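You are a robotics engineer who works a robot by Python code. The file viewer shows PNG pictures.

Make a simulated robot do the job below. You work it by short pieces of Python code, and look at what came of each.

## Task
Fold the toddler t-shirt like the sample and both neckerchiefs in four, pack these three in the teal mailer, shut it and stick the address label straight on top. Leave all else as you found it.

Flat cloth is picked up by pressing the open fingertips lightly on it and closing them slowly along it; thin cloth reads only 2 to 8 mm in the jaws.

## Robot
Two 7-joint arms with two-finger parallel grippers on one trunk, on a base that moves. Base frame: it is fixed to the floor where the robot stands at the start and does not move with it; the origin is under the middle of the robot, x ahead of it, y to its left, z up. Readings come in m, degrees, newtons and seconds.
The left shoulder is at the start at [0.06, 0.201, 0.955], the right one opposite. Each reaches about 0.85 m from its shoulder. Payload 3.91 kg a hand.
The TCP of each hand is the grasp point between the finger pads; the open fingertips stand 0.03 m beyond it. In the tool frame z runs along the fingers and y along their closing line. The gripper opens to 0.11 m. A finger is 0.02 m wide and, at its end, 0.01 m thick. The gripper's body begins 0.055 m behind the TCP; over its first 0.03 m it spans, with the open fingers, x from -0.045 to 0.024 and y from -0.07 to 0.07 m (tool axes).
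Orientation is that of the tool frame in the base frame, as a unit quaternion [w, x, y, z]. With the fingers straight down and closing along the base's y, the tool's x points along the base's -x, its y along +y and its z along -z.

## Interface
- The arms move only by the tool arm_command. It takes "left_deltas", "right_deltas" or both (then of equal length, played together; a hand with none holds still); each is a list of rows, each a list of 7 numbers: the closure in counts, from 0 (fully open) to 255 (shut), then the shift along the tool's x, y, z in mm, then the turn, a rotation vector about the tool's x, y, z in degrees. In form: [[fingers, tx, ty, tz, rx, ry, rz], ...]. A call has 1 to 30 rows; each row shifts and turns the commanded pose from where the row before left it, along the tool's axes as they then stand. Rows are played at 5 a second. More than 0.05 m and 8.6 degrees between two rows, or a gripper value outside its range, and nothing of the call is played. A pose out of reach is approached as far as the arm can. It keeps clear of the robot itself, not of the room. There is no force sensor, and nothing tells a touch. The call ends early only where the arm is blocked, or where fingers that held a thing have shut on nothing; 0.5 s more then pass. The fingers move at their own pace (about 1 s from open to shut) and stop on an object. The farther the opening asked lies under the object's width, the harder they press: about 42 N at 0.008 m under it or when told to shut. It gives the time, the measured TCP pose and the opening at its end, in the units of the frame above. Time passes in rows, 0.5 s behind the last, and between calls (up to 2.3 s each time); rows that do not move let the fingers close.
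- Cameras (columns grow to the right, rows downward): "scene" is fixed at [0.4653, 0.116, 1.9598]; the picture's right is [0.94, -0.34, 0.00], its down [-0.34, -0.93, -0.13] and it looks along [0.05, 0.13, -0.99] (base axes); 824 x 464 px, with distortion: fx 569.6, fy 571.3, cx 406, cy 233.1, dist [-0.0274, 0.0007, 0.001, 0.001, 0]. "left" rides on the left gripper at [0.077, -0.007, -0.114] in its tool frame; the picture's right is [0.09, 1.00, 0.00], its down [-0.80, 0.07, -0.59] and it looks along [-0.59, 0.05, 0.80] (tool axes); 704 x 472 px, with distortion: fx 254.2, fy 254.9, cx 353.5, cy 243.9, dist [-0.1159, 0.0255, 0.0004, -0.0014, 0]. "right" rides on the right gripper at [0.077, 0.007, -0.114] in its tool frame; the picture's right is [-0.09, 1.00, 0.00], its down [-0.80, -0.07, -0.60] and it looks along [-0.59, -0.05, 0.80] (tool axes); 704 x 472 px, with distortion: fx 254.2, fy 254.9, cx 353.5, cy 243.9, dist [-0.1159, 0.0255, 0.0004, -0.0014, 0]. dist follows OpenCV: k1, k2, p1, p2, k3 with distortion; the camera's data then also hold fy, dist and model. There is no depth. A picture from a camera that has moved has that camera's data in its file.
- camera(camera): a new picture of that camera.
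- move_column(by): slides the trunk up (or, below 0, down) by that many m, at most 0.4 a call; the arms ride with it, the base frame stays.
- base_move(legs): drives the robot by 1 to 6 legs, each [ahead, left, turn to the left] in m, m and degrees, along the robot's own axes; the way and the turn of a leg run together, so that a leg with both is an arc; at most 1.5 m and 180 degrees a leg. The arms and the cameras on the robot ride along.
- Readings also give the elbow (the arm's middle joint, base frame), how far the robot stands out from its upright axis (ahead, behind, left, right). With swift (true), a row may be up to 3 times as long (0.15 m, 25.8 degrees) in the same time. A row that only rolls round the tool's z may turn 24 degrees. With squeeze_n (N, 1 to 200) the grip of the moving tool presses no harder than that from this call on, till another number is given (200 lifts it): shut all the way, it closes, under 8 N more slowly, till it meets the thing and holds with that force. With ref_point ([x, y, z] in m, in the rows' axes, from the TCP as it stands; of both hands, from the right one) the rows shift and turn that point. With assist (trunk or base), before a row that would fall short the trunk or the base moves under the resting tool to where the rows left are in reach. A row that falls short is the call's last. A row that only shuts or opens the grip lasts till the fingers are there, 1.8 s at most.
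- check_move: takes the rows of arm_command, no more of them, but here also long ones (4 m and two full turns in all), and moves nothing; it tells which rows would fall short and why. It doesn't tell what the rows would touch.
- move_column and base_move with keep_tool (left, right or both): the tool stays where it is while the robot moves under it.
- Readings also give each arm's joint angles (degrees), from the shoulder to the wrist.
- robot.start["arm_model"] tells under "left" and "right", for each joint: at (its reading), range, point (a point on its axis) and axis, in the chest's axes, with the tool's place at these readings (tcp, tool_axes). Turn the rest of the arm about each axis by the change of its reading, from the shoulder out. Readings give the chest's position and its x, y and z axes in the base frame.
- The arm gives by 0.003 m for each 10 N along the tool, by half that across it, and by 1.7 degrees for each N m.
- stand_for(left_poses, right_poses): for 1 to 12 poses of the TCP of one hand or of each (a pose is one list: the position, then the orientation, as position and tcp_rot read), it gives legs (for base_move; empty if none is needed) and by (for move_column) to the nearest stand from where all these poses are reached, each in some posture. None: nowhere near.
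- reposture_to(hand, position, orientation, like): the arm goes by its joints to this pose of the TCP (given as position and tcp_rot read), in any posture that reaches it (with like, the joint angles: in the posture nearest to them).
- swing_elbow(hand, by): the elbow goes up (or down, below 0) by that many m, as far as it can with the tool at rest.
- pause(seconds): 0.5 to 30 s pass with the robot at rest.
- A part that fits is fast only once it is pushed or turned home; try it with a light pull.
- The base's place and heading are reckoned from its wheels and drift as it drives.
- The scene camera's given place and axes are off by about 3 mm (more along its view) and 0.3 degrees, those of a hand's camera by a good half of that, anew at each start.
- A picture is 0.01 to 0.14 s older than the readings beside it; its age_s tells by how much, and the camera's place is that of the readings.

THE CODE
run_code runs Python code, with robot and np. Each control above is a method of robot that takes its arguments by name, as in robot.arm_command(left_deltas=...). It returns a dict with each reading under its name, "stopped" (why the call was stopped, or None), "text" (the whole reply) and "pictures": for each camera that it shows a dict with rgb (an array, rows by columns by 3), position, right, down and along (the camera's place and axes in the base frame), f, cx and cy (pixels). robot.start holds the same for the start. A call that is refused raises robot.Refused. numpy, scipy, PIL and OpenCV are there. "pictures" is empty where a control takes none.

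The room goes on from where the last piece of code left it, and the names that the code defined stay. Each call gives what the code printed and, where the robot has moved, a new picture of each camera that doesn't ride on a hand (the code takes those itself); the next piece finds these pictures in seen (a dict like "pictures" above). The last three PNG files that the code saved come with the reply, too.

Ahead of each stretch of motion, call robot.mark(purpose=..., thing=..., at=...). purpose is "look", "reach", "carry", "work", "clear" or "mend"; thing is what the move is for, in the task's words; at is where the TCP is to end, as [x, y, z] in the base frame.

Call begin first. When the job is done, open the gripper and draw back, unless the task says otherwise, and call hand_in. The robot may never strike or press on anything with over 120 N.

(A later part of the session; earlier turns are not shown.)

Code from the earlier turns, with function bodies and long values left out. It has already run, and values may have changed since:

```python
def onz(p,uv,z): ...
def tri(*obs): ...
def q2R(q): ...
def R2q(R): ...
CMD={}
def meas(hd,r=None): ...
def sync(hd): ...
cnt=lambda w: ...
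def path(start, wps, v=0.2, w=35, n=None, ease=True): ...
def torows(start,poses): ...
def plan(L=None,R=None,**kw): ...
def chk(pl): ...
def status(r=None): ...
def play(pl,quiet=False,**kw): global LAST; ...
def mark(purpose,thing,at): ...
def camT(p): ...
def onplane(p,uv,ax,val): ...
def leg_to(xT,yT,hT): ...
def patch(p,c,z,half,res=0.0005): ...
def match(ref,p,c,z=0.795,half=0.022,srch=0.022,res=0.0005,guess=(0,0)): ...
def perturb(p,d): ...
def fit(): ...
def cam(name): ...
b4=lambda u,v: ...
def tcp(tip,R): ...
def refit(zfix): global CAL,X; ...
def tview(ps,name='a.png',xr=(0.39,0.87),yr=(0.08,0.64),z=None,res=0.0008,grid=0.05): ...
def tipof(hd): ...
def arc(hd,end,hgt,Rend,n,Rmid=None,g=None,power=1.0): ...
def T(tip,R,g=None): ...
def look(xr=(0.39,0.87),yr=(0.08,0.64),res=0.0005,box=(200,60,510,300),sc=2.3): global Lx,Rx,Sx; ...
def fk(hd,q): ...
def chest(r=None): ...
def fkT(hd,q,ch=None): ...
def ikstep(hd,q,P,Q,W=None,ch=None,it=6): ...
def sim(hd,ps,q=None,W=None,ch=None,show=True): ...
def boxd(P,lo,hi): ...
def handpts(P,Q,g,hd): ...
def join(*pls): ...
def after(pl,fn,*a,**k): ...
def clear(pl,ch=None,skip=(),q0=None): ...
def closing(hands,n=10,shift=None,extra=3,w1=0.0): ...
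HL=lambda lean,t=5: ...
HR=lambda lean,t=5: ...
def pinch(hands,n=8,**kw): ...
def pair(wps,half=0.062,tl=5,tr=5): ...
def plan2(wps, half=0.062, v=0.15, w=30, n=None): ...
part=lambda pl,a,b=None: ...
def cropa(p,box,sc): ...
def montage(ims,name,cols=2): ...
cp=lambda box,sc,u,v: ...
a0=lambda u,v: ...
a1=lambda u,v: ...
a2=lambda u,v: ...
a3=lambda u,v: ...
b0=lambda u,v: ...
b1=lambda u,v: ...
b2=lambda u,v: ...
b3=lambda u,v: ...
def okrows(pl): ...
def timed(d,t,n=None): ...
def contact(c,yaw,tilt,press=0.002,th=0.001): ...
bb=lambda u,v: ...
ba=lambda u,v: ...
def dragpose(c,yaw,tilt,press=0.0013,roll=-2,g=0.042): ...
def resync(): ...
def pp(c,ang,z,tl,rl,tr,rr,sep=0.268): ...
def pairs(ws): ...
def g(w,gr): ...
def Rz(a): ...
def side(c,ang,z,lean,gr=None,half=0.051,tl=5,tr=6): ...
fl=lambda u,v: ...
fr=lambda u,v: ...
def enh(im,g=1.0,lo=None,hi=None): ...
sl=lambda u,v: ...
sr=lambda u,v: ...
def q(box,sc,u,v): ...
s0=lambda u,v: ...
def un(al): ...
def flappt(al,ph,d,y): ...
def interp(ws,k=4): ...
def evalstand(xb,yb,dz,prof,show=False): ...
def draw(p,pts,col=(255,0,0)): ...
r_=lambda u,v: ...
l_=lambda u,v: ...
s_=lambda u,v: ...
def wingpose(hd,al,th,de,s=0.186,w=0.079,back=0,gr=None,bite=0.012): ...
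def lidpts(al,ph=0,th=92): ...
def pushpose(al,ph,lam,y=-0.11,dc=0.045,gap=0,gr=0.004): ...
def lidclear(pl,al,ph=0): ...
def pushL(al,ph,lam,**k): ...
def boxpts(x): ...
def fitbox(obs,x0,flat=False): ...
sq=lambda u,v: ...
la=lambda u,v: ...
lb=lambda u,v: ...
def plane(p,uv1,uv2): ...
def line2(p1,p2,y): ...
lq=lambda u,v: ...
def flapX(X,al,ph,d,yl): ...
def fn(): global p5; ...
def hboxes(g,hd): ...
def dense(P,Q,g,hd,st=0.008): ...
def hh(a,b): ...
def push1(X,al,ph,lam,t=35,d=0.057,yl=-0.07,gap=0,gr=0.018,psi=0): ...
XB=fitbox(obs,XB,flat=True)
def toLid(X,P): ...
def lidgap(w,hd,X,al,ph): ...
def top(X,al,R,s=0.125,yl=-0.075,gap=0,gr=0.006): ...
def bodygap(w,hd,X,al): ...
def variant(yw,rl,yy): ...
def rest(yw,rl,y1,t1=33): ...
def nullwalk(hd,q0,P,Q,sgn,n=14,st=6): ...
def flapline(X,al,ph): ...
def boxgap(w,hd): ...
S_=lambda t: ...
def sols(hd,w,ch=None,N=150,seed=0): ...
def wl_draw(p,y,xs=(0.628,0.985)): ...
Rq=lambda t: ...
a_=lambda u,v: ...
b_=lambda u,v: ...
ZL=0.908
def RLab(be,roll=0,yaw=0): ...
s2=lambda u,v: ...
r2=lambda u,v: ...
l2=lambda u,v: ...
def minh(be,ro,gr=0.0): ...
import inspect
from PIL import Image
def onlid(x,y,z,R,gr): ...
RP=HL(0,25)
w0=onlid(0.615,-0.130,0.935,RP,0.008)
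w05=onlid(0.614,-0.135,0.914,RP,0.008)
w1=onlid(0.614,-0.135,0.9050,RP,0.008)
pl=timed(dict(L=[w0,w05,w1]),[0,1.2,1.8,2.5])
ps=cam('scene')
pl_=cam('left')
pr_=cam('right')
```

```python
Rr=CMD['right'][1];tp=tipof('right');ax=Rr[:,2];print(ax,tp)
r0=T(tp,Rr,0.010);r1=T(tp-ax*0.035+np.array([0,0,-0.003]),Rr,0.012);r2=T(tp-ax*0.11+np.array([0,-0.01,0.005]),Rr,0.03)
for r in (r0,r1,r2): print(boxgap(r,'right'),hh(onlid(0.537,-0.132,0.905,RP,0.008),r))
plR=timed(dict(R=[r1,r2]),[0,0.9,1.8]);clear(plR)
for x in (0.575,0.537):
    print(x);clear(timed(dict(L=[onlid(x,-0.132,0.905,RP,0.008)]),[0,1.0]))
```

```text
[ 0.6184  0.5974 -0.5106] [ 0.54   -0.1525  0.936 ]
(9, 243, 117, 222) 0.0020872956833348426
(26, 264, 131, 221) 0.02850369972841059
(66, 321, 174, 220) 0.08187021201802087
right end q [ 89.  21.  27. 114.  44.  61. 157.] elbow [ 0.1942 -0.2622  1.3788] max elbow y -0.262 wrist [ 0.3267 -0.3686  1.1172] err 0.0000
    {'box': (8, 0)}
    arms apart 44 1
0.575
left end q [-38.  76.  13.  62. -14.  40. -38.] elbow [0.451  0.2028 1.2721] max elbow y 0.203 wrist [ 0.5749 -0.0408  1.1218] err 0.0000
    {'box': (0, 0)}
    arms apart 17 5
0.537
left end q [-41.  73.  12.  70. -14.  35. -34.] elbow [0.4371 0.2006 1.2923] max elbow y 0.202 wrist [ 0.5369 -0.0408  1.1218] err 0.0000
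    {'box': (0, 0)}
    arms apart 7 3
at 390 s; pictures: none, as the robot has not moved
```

```python
mark('clear','address label: let go of its corner',r2[0])
pl={'right':[(CMD['right'][0].copy(),Rr,0.010)]+[(p,R,max(g,0.010)) for p,R,g in plR['right']]}
play(pl)
ps=cam('scene'); pl_=cam('left'); pr_=cam('right')
montage([cropa(ps,(360,180,600,400),4),cropa(pl_,(140,90,440,290),3.2),cropa(pr_,(200,40,500,300),3.2)],'a.png',2)
```

```text
left T [ 0.6137 -0.1308  0.9378] err mm [-0.3 -0.3  1.8] rot 0.4 w 0.0083 elbow [0.4601 0.2011 1.246 ] q [-36.2, 80.2, 14.4, 50.8, -14.2, 47.2, -42.3]
right T [ 0.454  -0.2457  1.0128] err mm [0.6 0.5 0.3] rot 0.3 w 0.0314 elbow [ 0.1928 -0.258   1.379 ] q [89.2, 20.9, 27.3, 113.5, 43.3, 61.0, 157.4]
t 393.2 stopped None base [0.0616, 0.2016, 22.3] chest [0.0613, 0.2017, 1.1241]
at 393 s; pictures: scene, a.png
```

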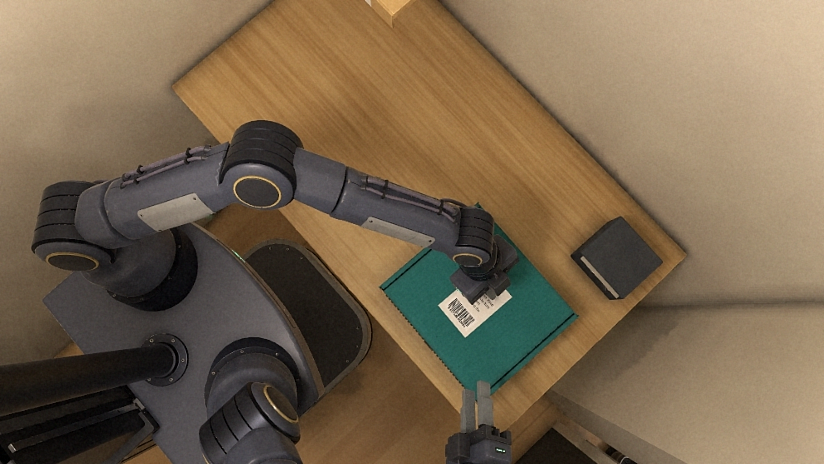

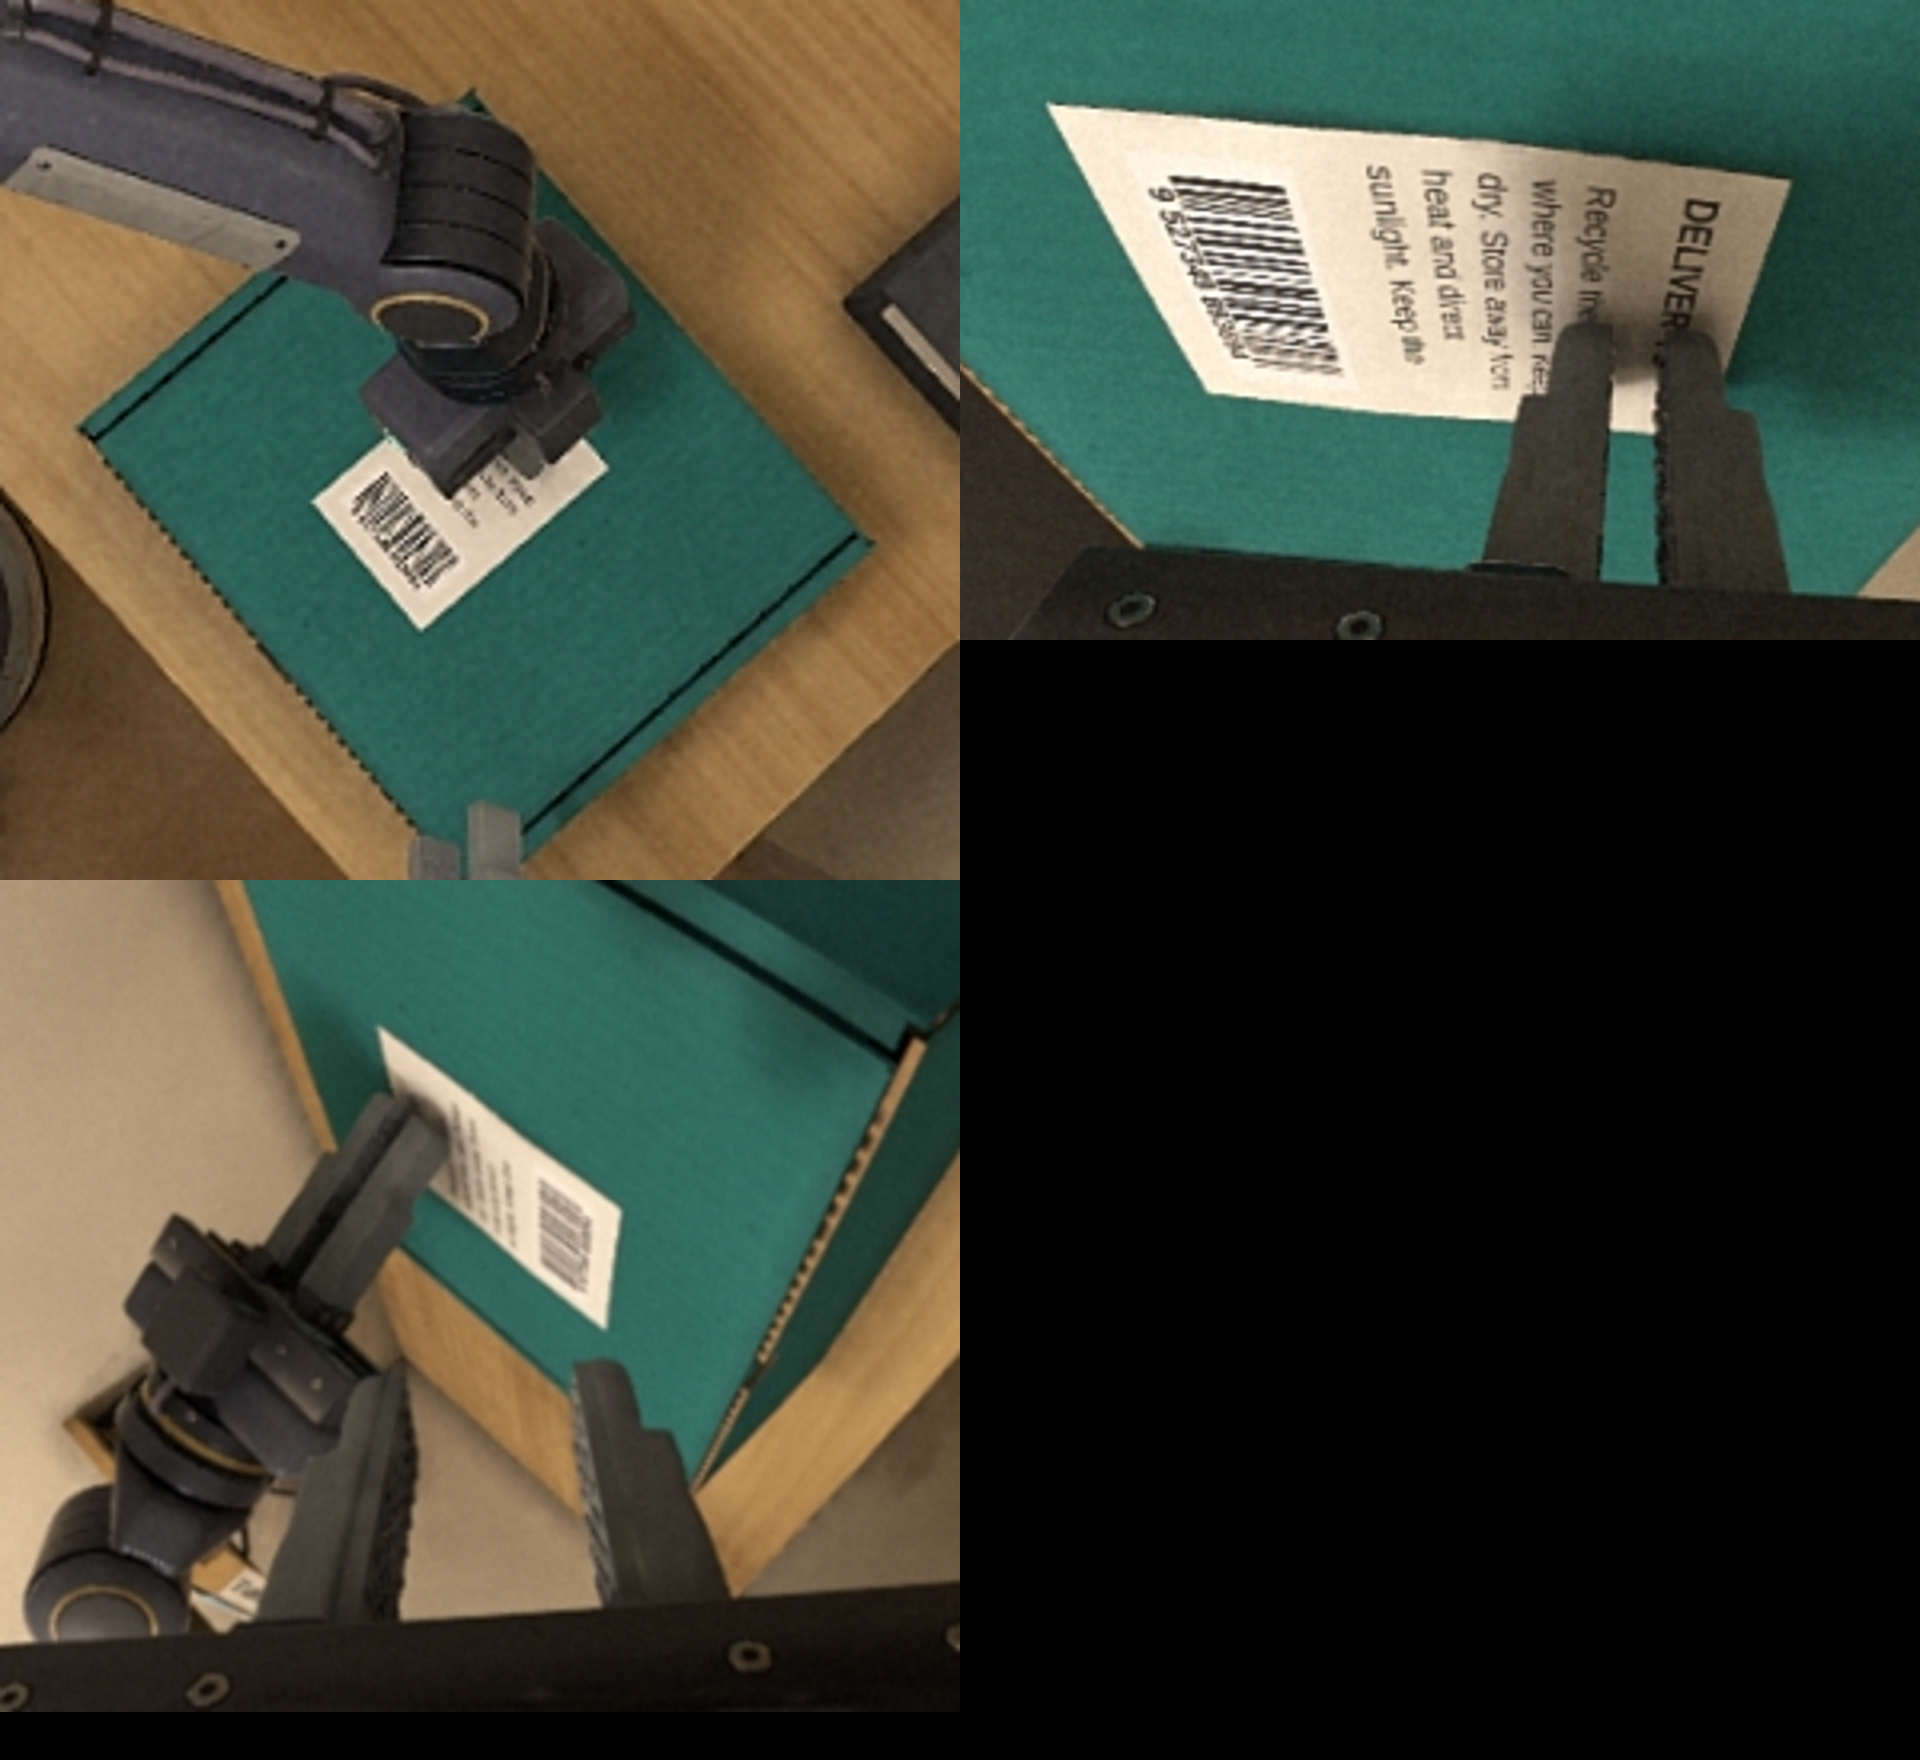

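```python
bS=(360,180,600,400);bL=(140,90,440,290);bR=(200,40,500,300)
cs={'nl':[(ps,q(bS,4,312,499)),(pl_,q(bL,3.2,1046-960,102)),(pr_,q(bR,3.2,607,1330-880))],
'nr':[(ps,q(bS,4,420,632)),(pl_,q(bL,3.2,1207-960,392)),(pr_,q(bR,3.2,622,1211-880))],
'fr':[(ps,q(bS,4,609,468)),(pr_,q(bR,3.2,377,1025-880))],
'fl':[(pl_,q(bL,3.2,1792-960,181))]}
CO={}
for k,o in cs.items():
    print(k,[onz(p,np.array(uv),0.9075).round(4) for p,uv in o], tri(*[(p,np.array(uv)) for p,uv in o]) if len(o)>1 else '')
for nm,uv in dict(a=(78,429),b=(876,544),c=(471,87)).items(): print(nm,onz(ps,np.array(q(bS,4,*uv)),0.9075))
tview([ps,pl_,pr_],'a.png',xr=(0.43,0.73),yr=(-0.30,0.02),z=0.9075,res=0.0004,grid=0.05)
```

```text
nl [array([ 0.5201, -0.0914,  0.9075]), array([ 0.5194, -0.089 ,  0.9075]), array([ 0.5205, -0.0957,  0.9075])] (array([ 0.5203, -0.091 ,  0.9062]), array([0.0005, 0.0022, 0.002 ]))
nr [array([ 0.5154, -0.1685,  0.9075]), array([ 0.5156, -0.1646,  0.9075]), array([ 0.5171, -0.1705,  0.9075])] (array([ 0.5158, -0.1682,  0.9063]), array([0.0006, 0.0021, 0.0022]))
fr [array([ 0.6302, -0.1735,  0.9075]), array([ 0.6321, -0.1758,  0.9075])] (array([ 0.6313, -0.1745,  0.9071]), array([0.0015, 0.0015]))
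fl [array([ 0.6332, -0.0954,  0.9075])] 
a [0.4624 0.0049 0.9075]
b [ 0.6962 -0.2811  0.9075]
c [ 0.7059 -0.0018  0.9075]
at 393 s; pictures: a.png
```

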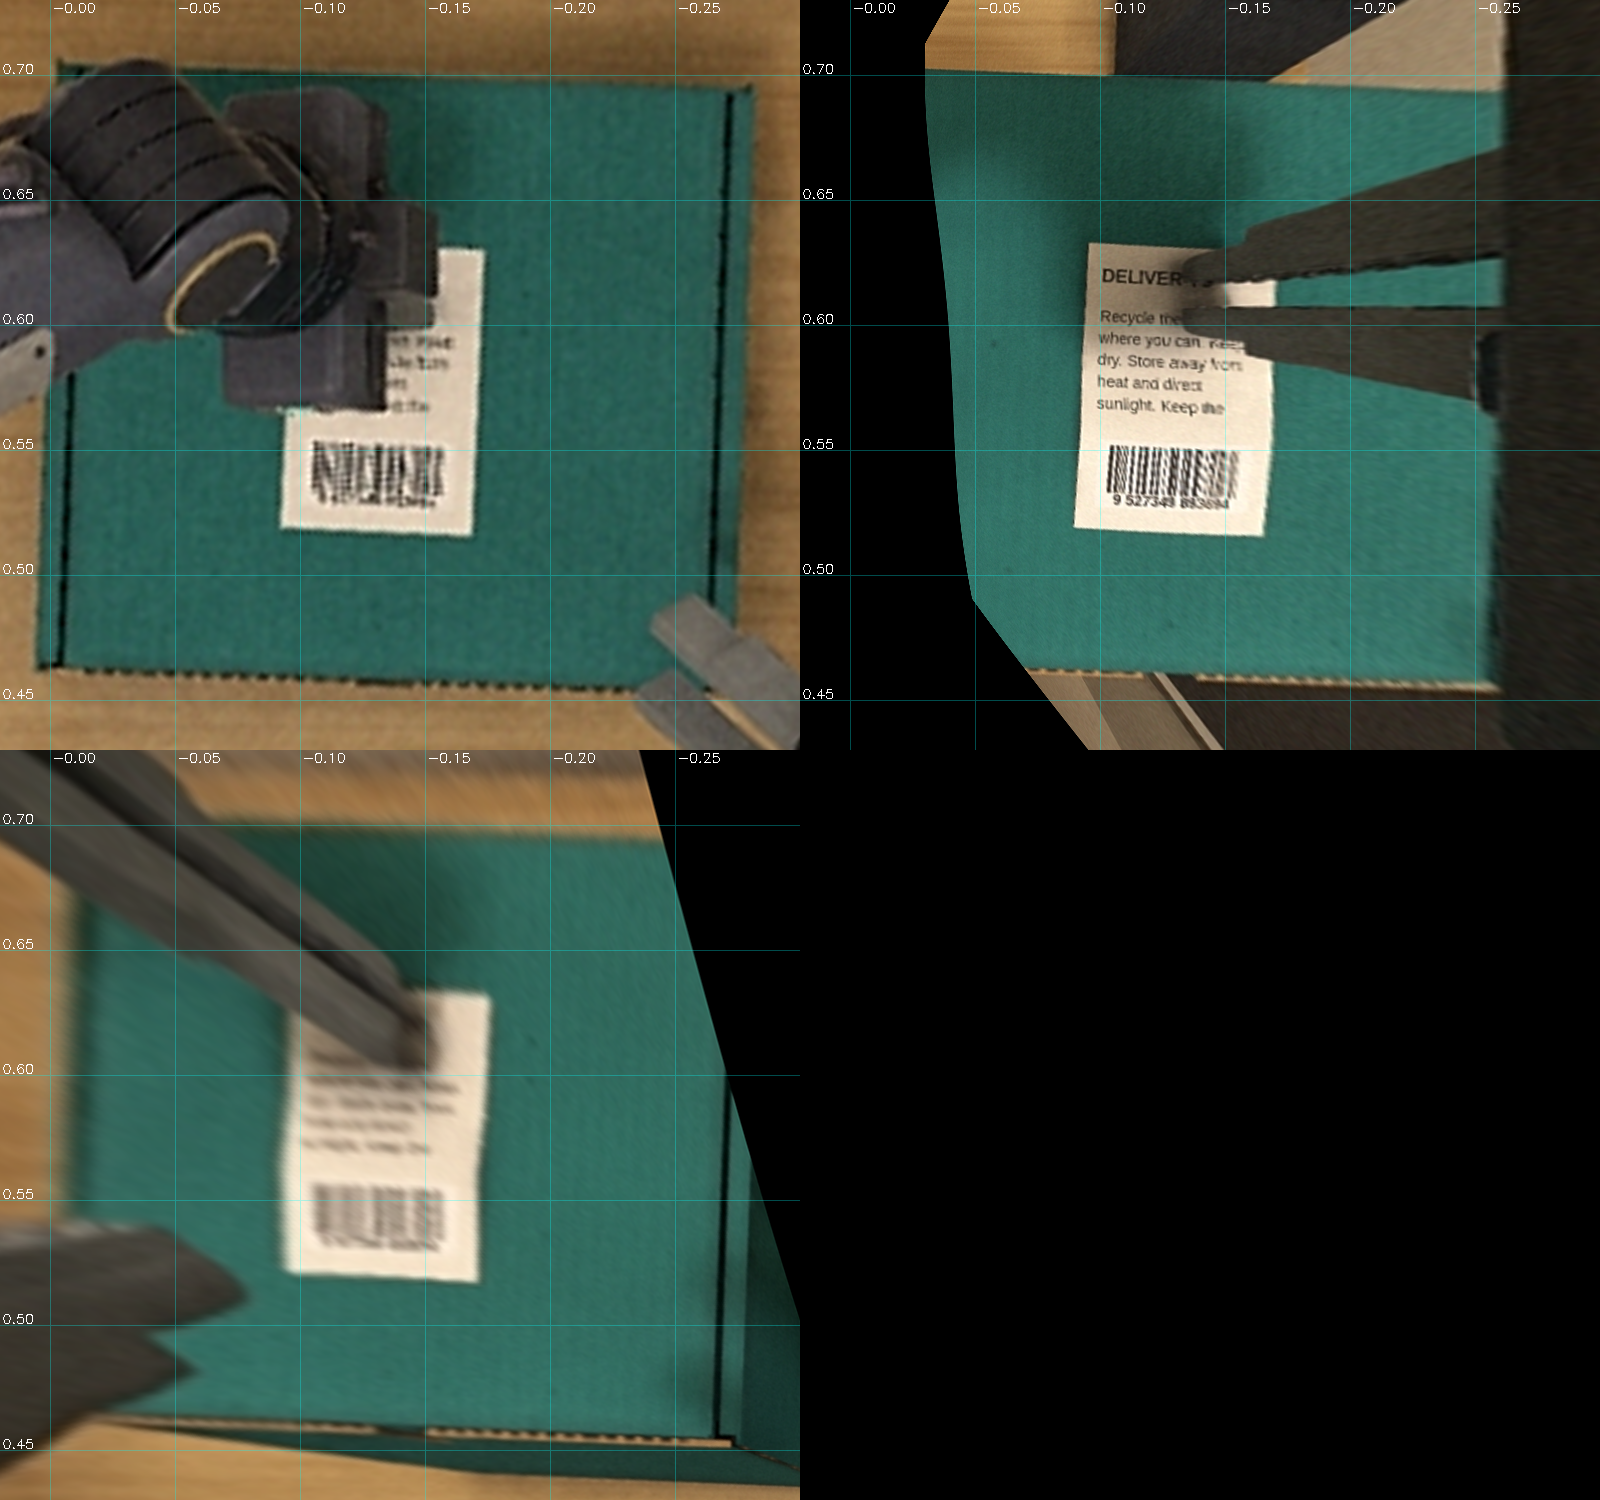

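```python
def P_(x,y,z): return onlid(x,y,z,RP,0.008)
zp=0.9038
rows=[P_(0.614,-0.135,zp),P_(0.614,-0.135,zp),P_(0.614,-0.135,0.912),P_(0.603,-0.134,0.918),P_(0.584,-0.133,0.918),P_(0.576,-0.1325,0.912),P_(0.576,-0.1325,0.9065),P_(0.576,-0.1325,zp),P_(0.576,-0.1325,zp),P_(0.576,-0.1325,zp)]
mark('work','address label: press its middle down',rows[-1][0])
play({'left':rows})
rows=[P_(0.576,-0.1325,0.912),P_(0.565,-0.132,0.918),P_(0.546,-0.131,0.918),P_(0.538,-0.1305,0.912),P_(0.538,-0.1305,0.9065),P_(0.538,-0.1305,zp),P_(0.538,-0.1305,zp),P_(0.538,-0.1305,zp)]
mark('work','address label: press its near end down',rows[-1][0])
play({'left':rows})
ps=cam('scene'); pl_=cam('left'); pr_=cam('right')
montage([cropa(ps,(360,180,600,400),4),cropa(pl_,(250,90,550,290),3.2),cropa(pr_,(200,40,500,300),3.2)],'a.png',2)
tview([ps,pl_,pr_],'b.png',xr=(0.43,0.73),yr=(-0.30,0.02),z=0.9075,res=0.0004,grid=0.05)
```

```text
left T [ 0.5756 -0.128   0.9356] err mm [-0.4  0.   0.8] rot 0.3 w 0.0083 elbow [0.4499 0.2052 1.271 ] q [-37.9, 75.9, 13.5, 61.8, -14.5, 40.3, -38.4]
right T [ 0.454  -0.2455  1.0127] err mm [0.6 0.6 0.2] rot 0.3 w 0.0314 elbow [ 0.1928 -0.258   1.379 ] q [89.2, 21.0, 27.3, 113.6, 43.3, 61.0, 157.3]
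t 395.3 stopped None base [0.0616, 0.2016, 22.3] chest [0.0614, 0.2017, 1.1241]
left T [ 0.5378 -0.1259  0.9348] err mm [-0.2  0.   0. ] rot 0.3 w 0.0083 elbow [0.4369 0.2051 1.292 ] q [-40.4, 72.5, 12.5, 70.5, -14.7, 34.8, -34.5]
right T [ 0.4541 -0.2456  1.0127] err mm [0.6 0.6 0.2] rot 0.3 w 0.0314 elbow [ 0.1928 -0.258   1.38  ] q [89.2, 20.9, 27.3, 113.6, 43.4, 61.0, 157.3]
t 397.0 stopped None base [0.0616, 0.2015, 22.3] chest [0.0615, 0.2015, 1.1241]
at 397 s; pictures: scene, a.png, b.png
```

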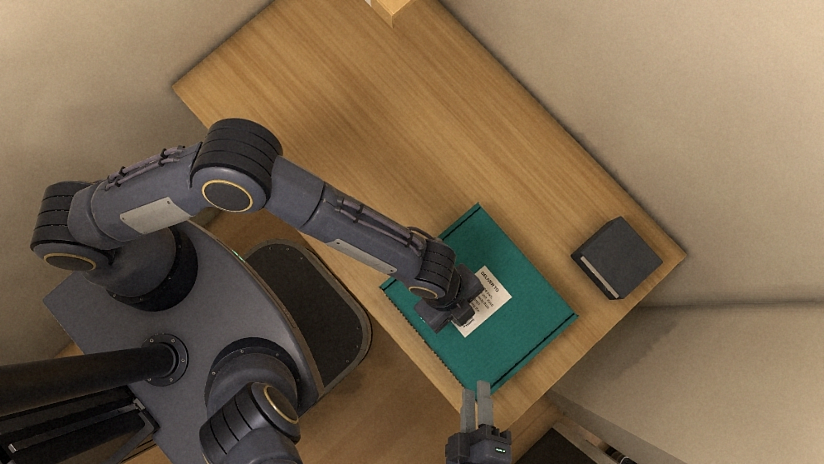

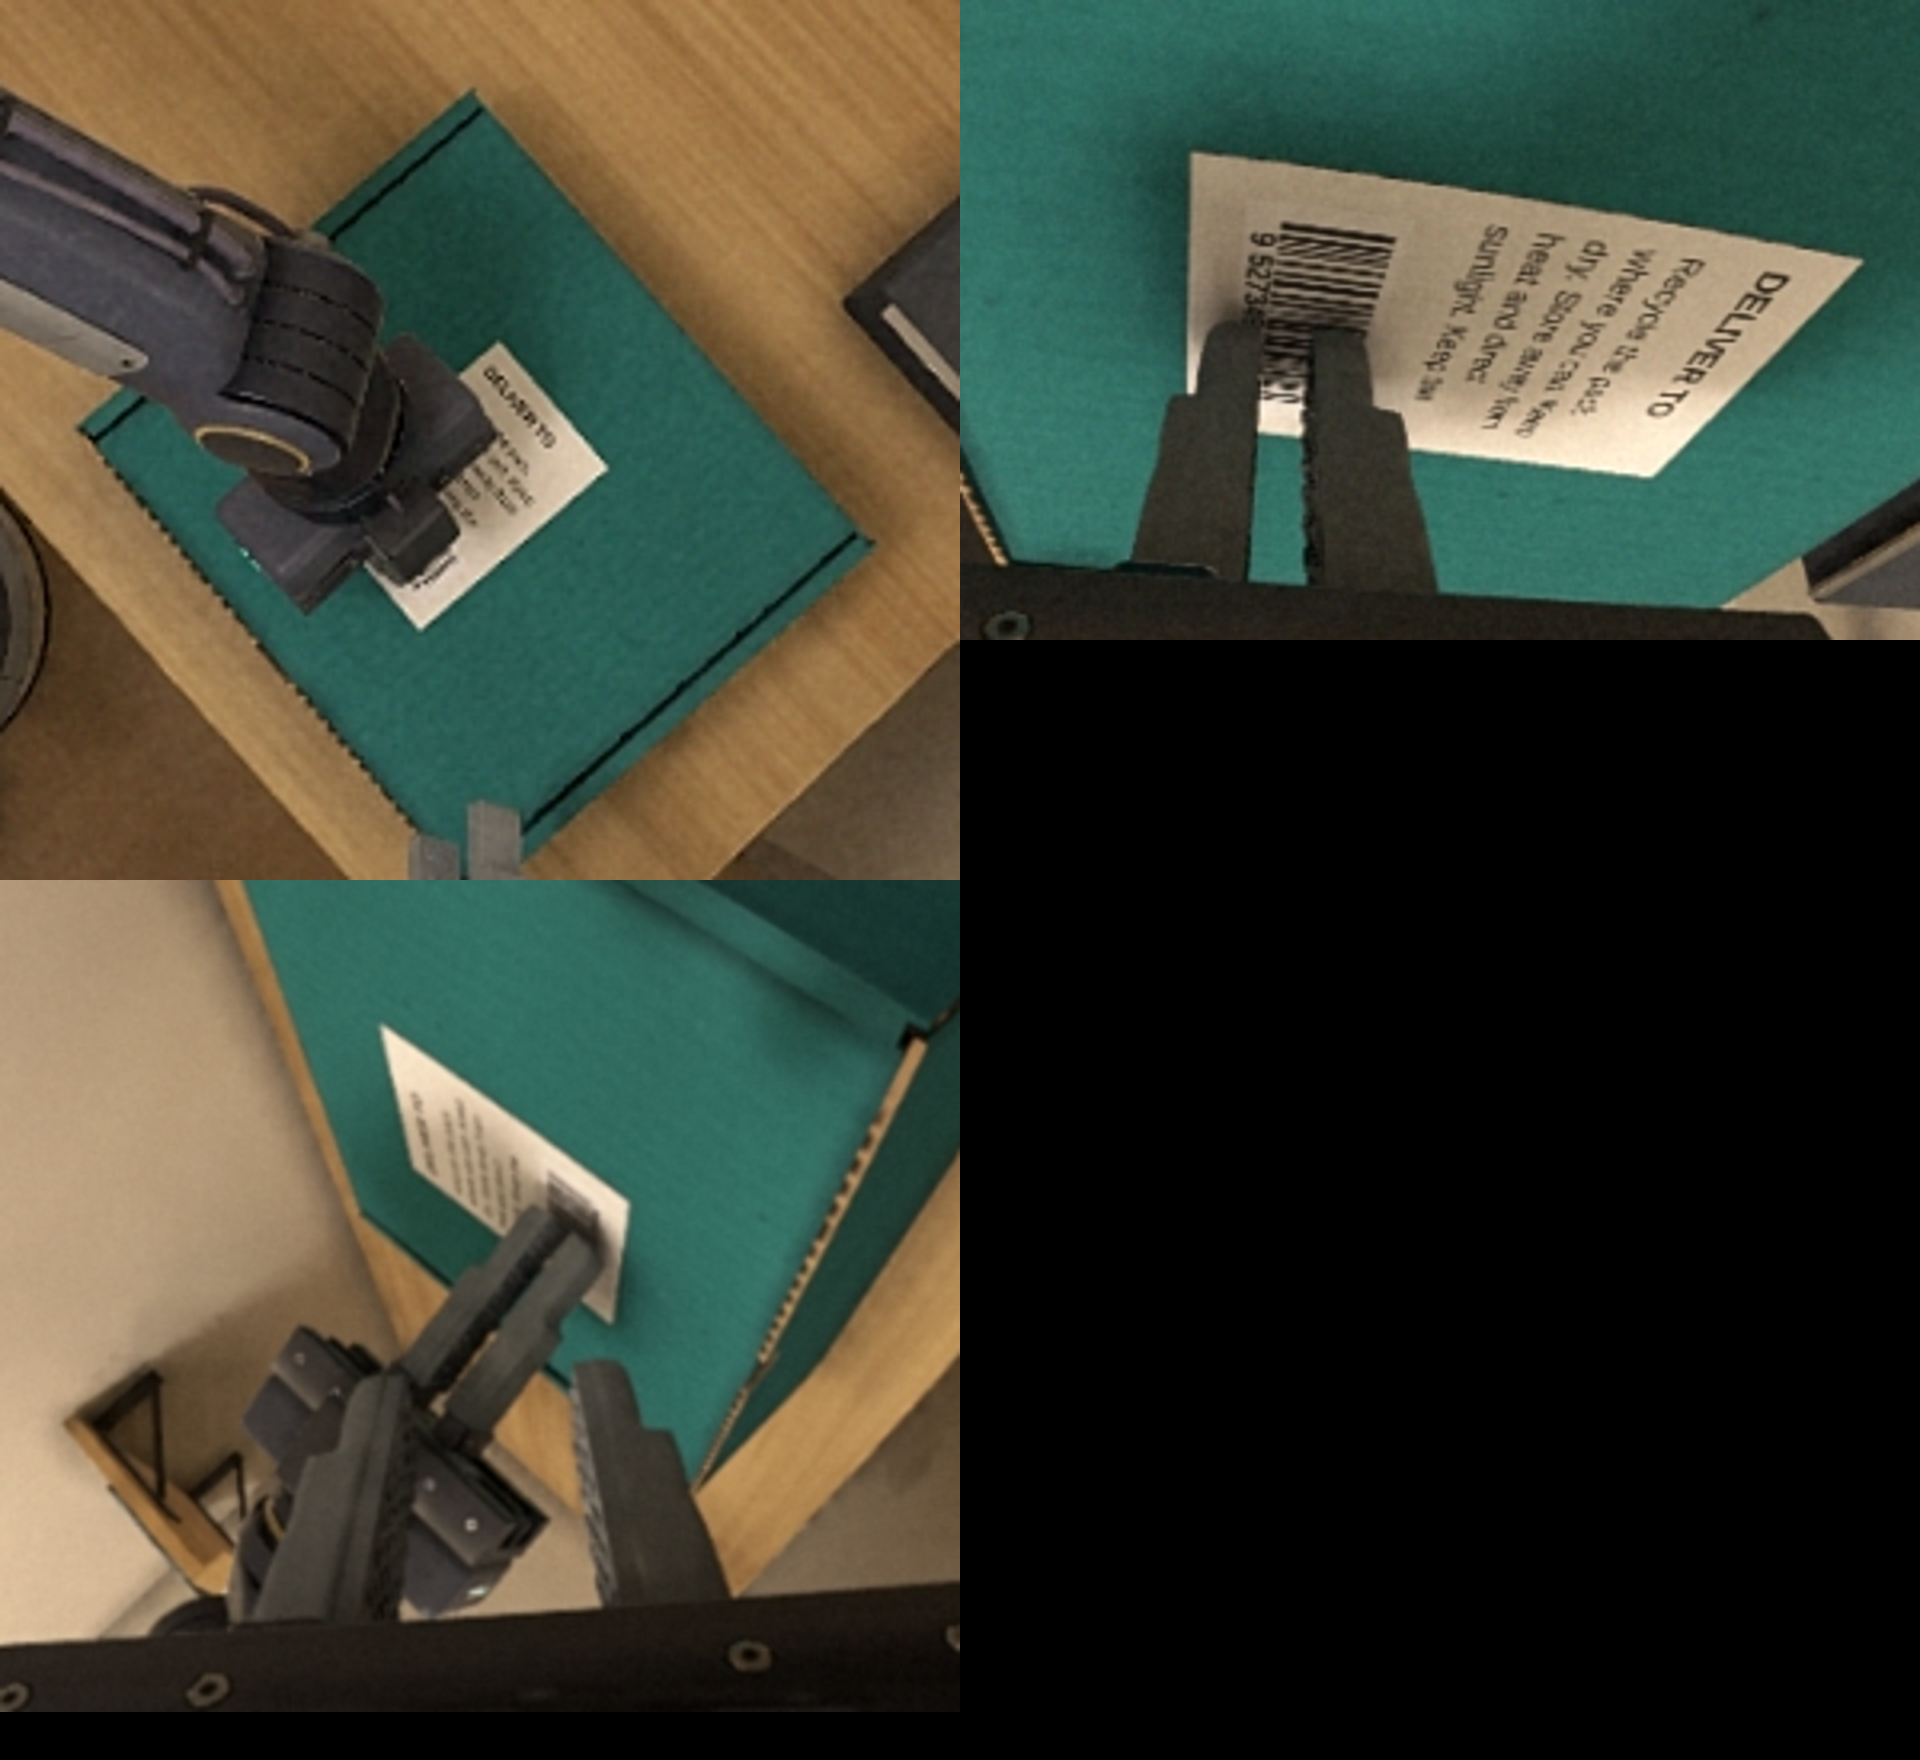

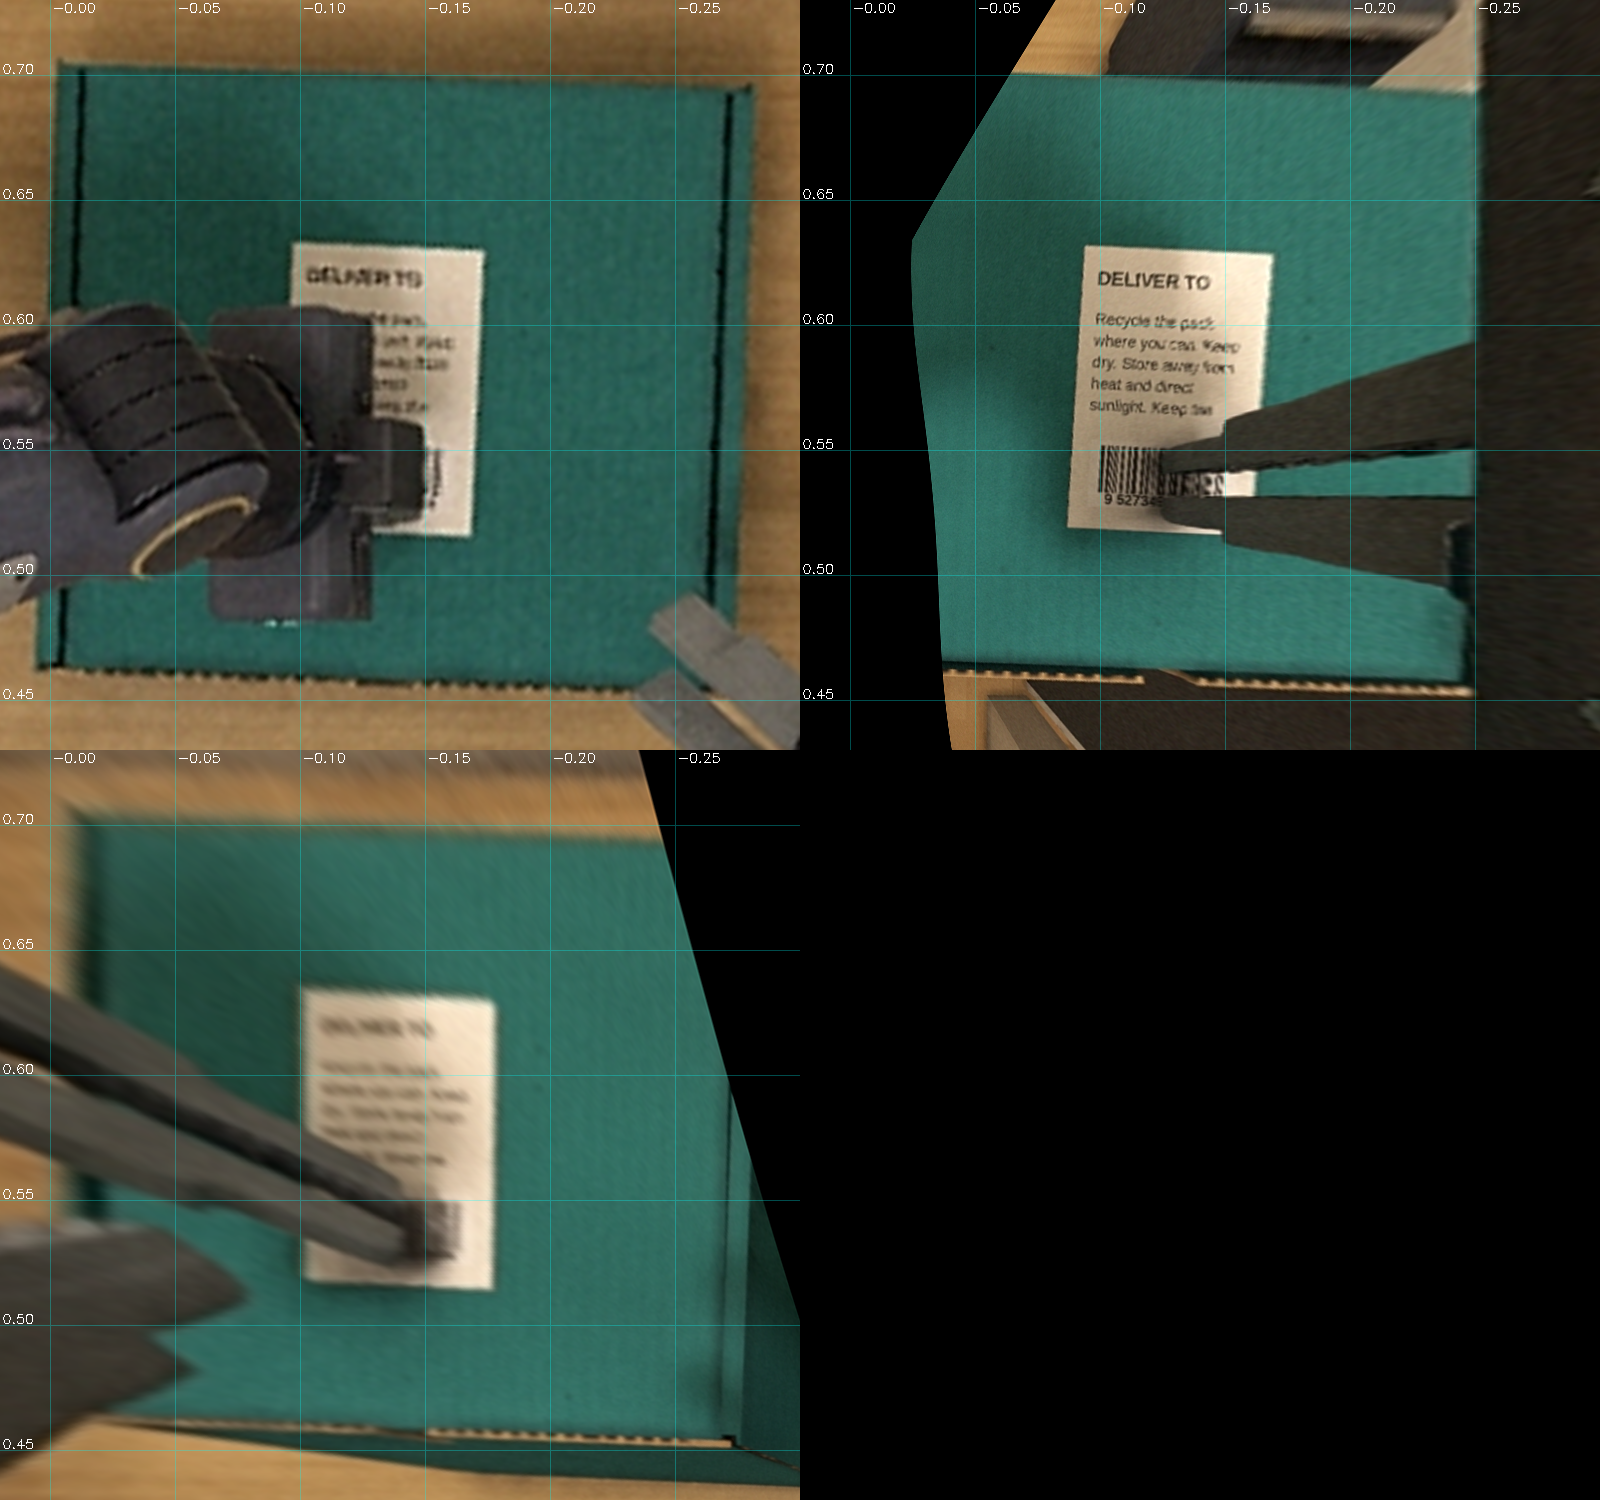

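```python
bL2=(250,90,550,290)
cs={'nr':[(ps,q(bS,4,420,631)),(pr_,q(bR,3.2,630,1203-880))],
'nl':[(pl_,q(bL2,3.2,1191-960,151)),(pr_,q(bR,3.2,613,1324-880))],
'fr':[(ps,q(bS,4,609,468)),(pr_,q(bR,3.2,381,1023-880)),(pl_,q(bL2,3.2,1652-960,478))],
'fl':[(ps,q(bS,4,499,340)),(pl_,q(bL2,3.2,1864-960,260)),(pr_,q(bR,3.2,413,1167-880))]}
for k,o in cs.items(): print(k, tri(*[(p,np.array(uv)) for p,uv in o]))
import types
names=[n for n,v in globals().items() if isinstance(v,types.FunctionType)]
print(names)
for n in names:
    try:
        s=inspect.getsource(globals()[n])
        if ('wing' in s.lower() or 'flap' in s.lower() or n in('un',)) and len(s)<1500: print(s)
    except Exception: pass
Image.fromarray(cropa(pr_,(380,0,560,260),7)).save('a.png')
Image.fromarray(cropa(pl_,(100,60,330,300),6)).save('b.png')
```

```text
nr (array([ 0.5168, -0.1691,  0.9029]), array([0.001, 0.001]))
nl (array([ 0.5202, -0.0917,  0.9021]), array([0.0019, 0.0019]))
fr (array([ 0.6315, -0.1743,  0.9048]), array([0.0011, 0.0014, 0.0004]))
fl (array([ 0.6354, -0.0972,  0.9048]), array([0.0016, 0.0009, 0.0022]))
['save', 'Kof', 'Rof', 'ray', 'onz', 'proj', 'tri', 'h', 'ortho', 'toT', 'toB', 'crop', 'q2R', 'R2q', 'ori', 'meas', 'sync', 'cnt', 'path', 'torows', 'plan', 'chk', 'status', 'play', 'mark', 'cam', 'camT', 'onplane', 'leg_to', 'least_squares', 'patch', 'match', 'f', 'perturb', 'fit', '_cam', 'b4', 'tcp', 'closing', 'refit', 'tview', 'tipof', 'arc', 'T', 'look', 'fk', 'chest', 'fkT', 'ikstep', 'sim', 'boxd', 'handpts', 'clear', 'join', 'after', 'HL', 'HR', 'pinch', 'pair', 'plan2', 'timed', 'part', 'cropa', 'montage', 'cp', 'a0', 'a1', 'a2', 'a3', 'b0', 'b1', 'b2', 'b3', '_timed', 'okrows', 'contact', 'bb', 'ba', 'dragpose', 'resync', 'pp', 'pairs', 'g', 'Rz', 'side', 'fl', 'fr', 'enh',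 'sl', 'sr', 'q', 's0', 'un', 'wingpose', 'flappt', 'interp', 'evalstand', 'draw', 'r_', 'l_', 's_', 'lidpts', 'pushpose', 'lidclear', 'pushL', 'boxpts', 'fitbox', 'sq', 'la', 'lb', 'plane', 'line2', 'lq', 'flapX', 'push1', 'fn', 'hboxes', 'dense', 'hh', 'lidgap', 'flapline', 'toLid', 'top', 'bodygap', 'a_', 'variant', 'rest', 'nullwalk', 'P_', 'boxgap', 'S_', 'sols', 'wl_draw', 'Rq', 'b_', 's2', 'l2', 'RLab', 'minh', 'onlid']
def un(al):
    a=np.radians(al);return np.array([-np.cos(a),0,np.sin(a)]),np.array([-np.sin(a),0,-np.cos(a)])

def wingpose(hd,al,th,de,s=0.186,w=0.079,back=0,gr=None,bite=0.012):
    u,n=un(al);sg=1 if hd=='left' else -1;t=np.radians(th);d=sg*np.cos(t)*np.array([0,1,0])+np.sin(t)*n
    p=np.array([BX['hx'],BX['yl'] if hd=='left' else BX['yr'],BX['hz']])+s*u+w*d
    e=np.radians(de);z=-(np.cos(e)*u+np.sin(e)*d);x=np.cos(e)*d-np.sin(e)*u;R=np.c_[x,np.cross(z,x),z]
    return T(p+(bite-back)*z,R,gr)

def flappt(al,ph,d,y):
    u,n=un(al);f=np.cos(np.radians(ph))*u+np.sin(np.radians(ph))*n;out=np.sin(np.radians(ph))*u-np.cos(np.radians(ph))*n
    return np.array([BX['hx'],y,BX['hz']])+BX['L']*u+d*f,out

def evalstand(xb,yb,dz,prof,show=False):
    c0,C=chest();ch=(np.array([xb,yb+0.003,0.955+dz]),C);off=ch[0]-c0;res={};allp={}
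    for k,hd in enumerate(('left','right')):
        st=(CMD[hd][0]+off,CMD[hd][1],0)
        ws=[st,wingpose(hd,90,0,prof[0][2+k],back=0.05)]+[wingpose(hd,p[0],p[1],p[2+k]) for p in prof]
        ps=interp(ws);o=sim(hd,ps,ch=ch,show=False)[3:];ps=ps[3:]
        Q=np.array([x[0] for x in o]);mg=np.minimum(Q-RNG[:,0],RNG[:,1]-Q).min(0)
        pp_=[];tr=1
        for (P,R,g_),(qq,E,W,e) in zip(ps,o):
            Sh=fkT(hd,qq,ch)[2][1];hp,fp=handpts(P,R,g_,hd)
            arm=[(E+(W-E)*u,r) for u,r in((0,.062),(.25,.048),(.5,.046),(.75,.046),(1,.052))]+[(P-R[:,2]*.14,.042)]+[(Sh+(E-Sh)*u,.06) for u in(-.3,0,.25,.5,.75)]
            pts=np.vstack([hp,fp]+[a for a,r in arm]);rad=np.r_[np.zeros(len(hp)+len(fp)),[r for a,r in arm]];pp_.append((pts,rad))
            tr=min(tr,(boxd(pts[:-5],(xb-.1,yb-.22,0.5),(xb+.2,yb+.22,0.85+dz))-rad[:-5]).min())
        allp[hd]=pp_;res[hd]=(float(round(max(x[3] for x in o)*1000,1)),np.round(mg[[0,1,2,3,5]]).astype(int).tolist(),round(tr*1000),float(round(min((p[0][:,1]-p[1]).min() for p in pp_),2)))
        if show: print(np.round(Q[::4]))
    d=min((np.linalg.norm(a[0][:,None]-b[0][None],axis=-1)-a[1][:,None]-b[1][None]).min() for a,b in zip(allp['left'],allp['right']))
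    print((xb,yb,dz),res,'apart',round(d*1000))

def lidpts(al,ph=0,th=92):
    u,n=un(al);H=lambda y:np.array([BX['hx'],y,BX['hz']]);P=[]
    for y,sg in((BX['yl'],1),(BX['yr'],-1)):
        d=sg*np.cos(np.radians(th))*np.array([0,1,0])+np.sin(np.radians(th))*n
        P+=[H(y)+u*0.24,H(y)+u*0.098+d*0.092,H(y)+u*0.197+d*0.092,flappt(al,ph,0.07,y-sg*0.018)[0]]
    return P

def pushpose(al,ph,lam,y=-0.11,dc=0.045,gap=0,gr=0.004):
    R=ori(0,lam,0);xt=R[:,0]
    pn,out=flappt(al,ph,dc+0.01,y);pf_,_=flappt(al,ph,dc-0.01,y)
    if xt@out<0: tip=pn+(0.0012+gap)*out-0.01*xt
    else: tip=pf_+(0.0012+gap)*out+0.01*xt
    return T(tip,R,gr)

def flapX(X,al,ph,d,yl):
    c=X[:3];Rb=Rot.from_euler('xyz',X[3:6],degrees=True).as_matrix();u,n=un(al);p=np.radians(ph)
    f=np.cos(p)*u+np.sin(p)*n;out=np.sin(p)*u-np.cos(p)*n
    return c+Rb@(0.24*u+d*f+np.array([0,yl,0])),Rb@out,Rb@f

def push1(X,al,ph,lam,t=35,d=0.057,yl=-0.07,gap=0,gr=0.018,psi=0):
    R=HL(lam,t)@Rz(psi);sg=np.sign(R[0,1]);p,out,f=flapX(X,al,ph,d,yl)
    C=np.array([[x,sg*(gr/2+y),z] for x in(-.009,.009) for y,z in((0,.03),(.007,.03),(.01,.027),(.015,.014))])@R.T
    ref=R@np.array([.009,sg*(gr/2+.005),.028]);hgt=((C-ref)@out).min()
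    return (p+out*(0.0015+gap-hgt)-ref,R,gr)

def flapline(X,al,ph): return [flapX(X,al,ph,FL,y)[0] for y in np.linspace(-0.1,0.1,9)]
at 397 s; pictures: a.png, b.png
```

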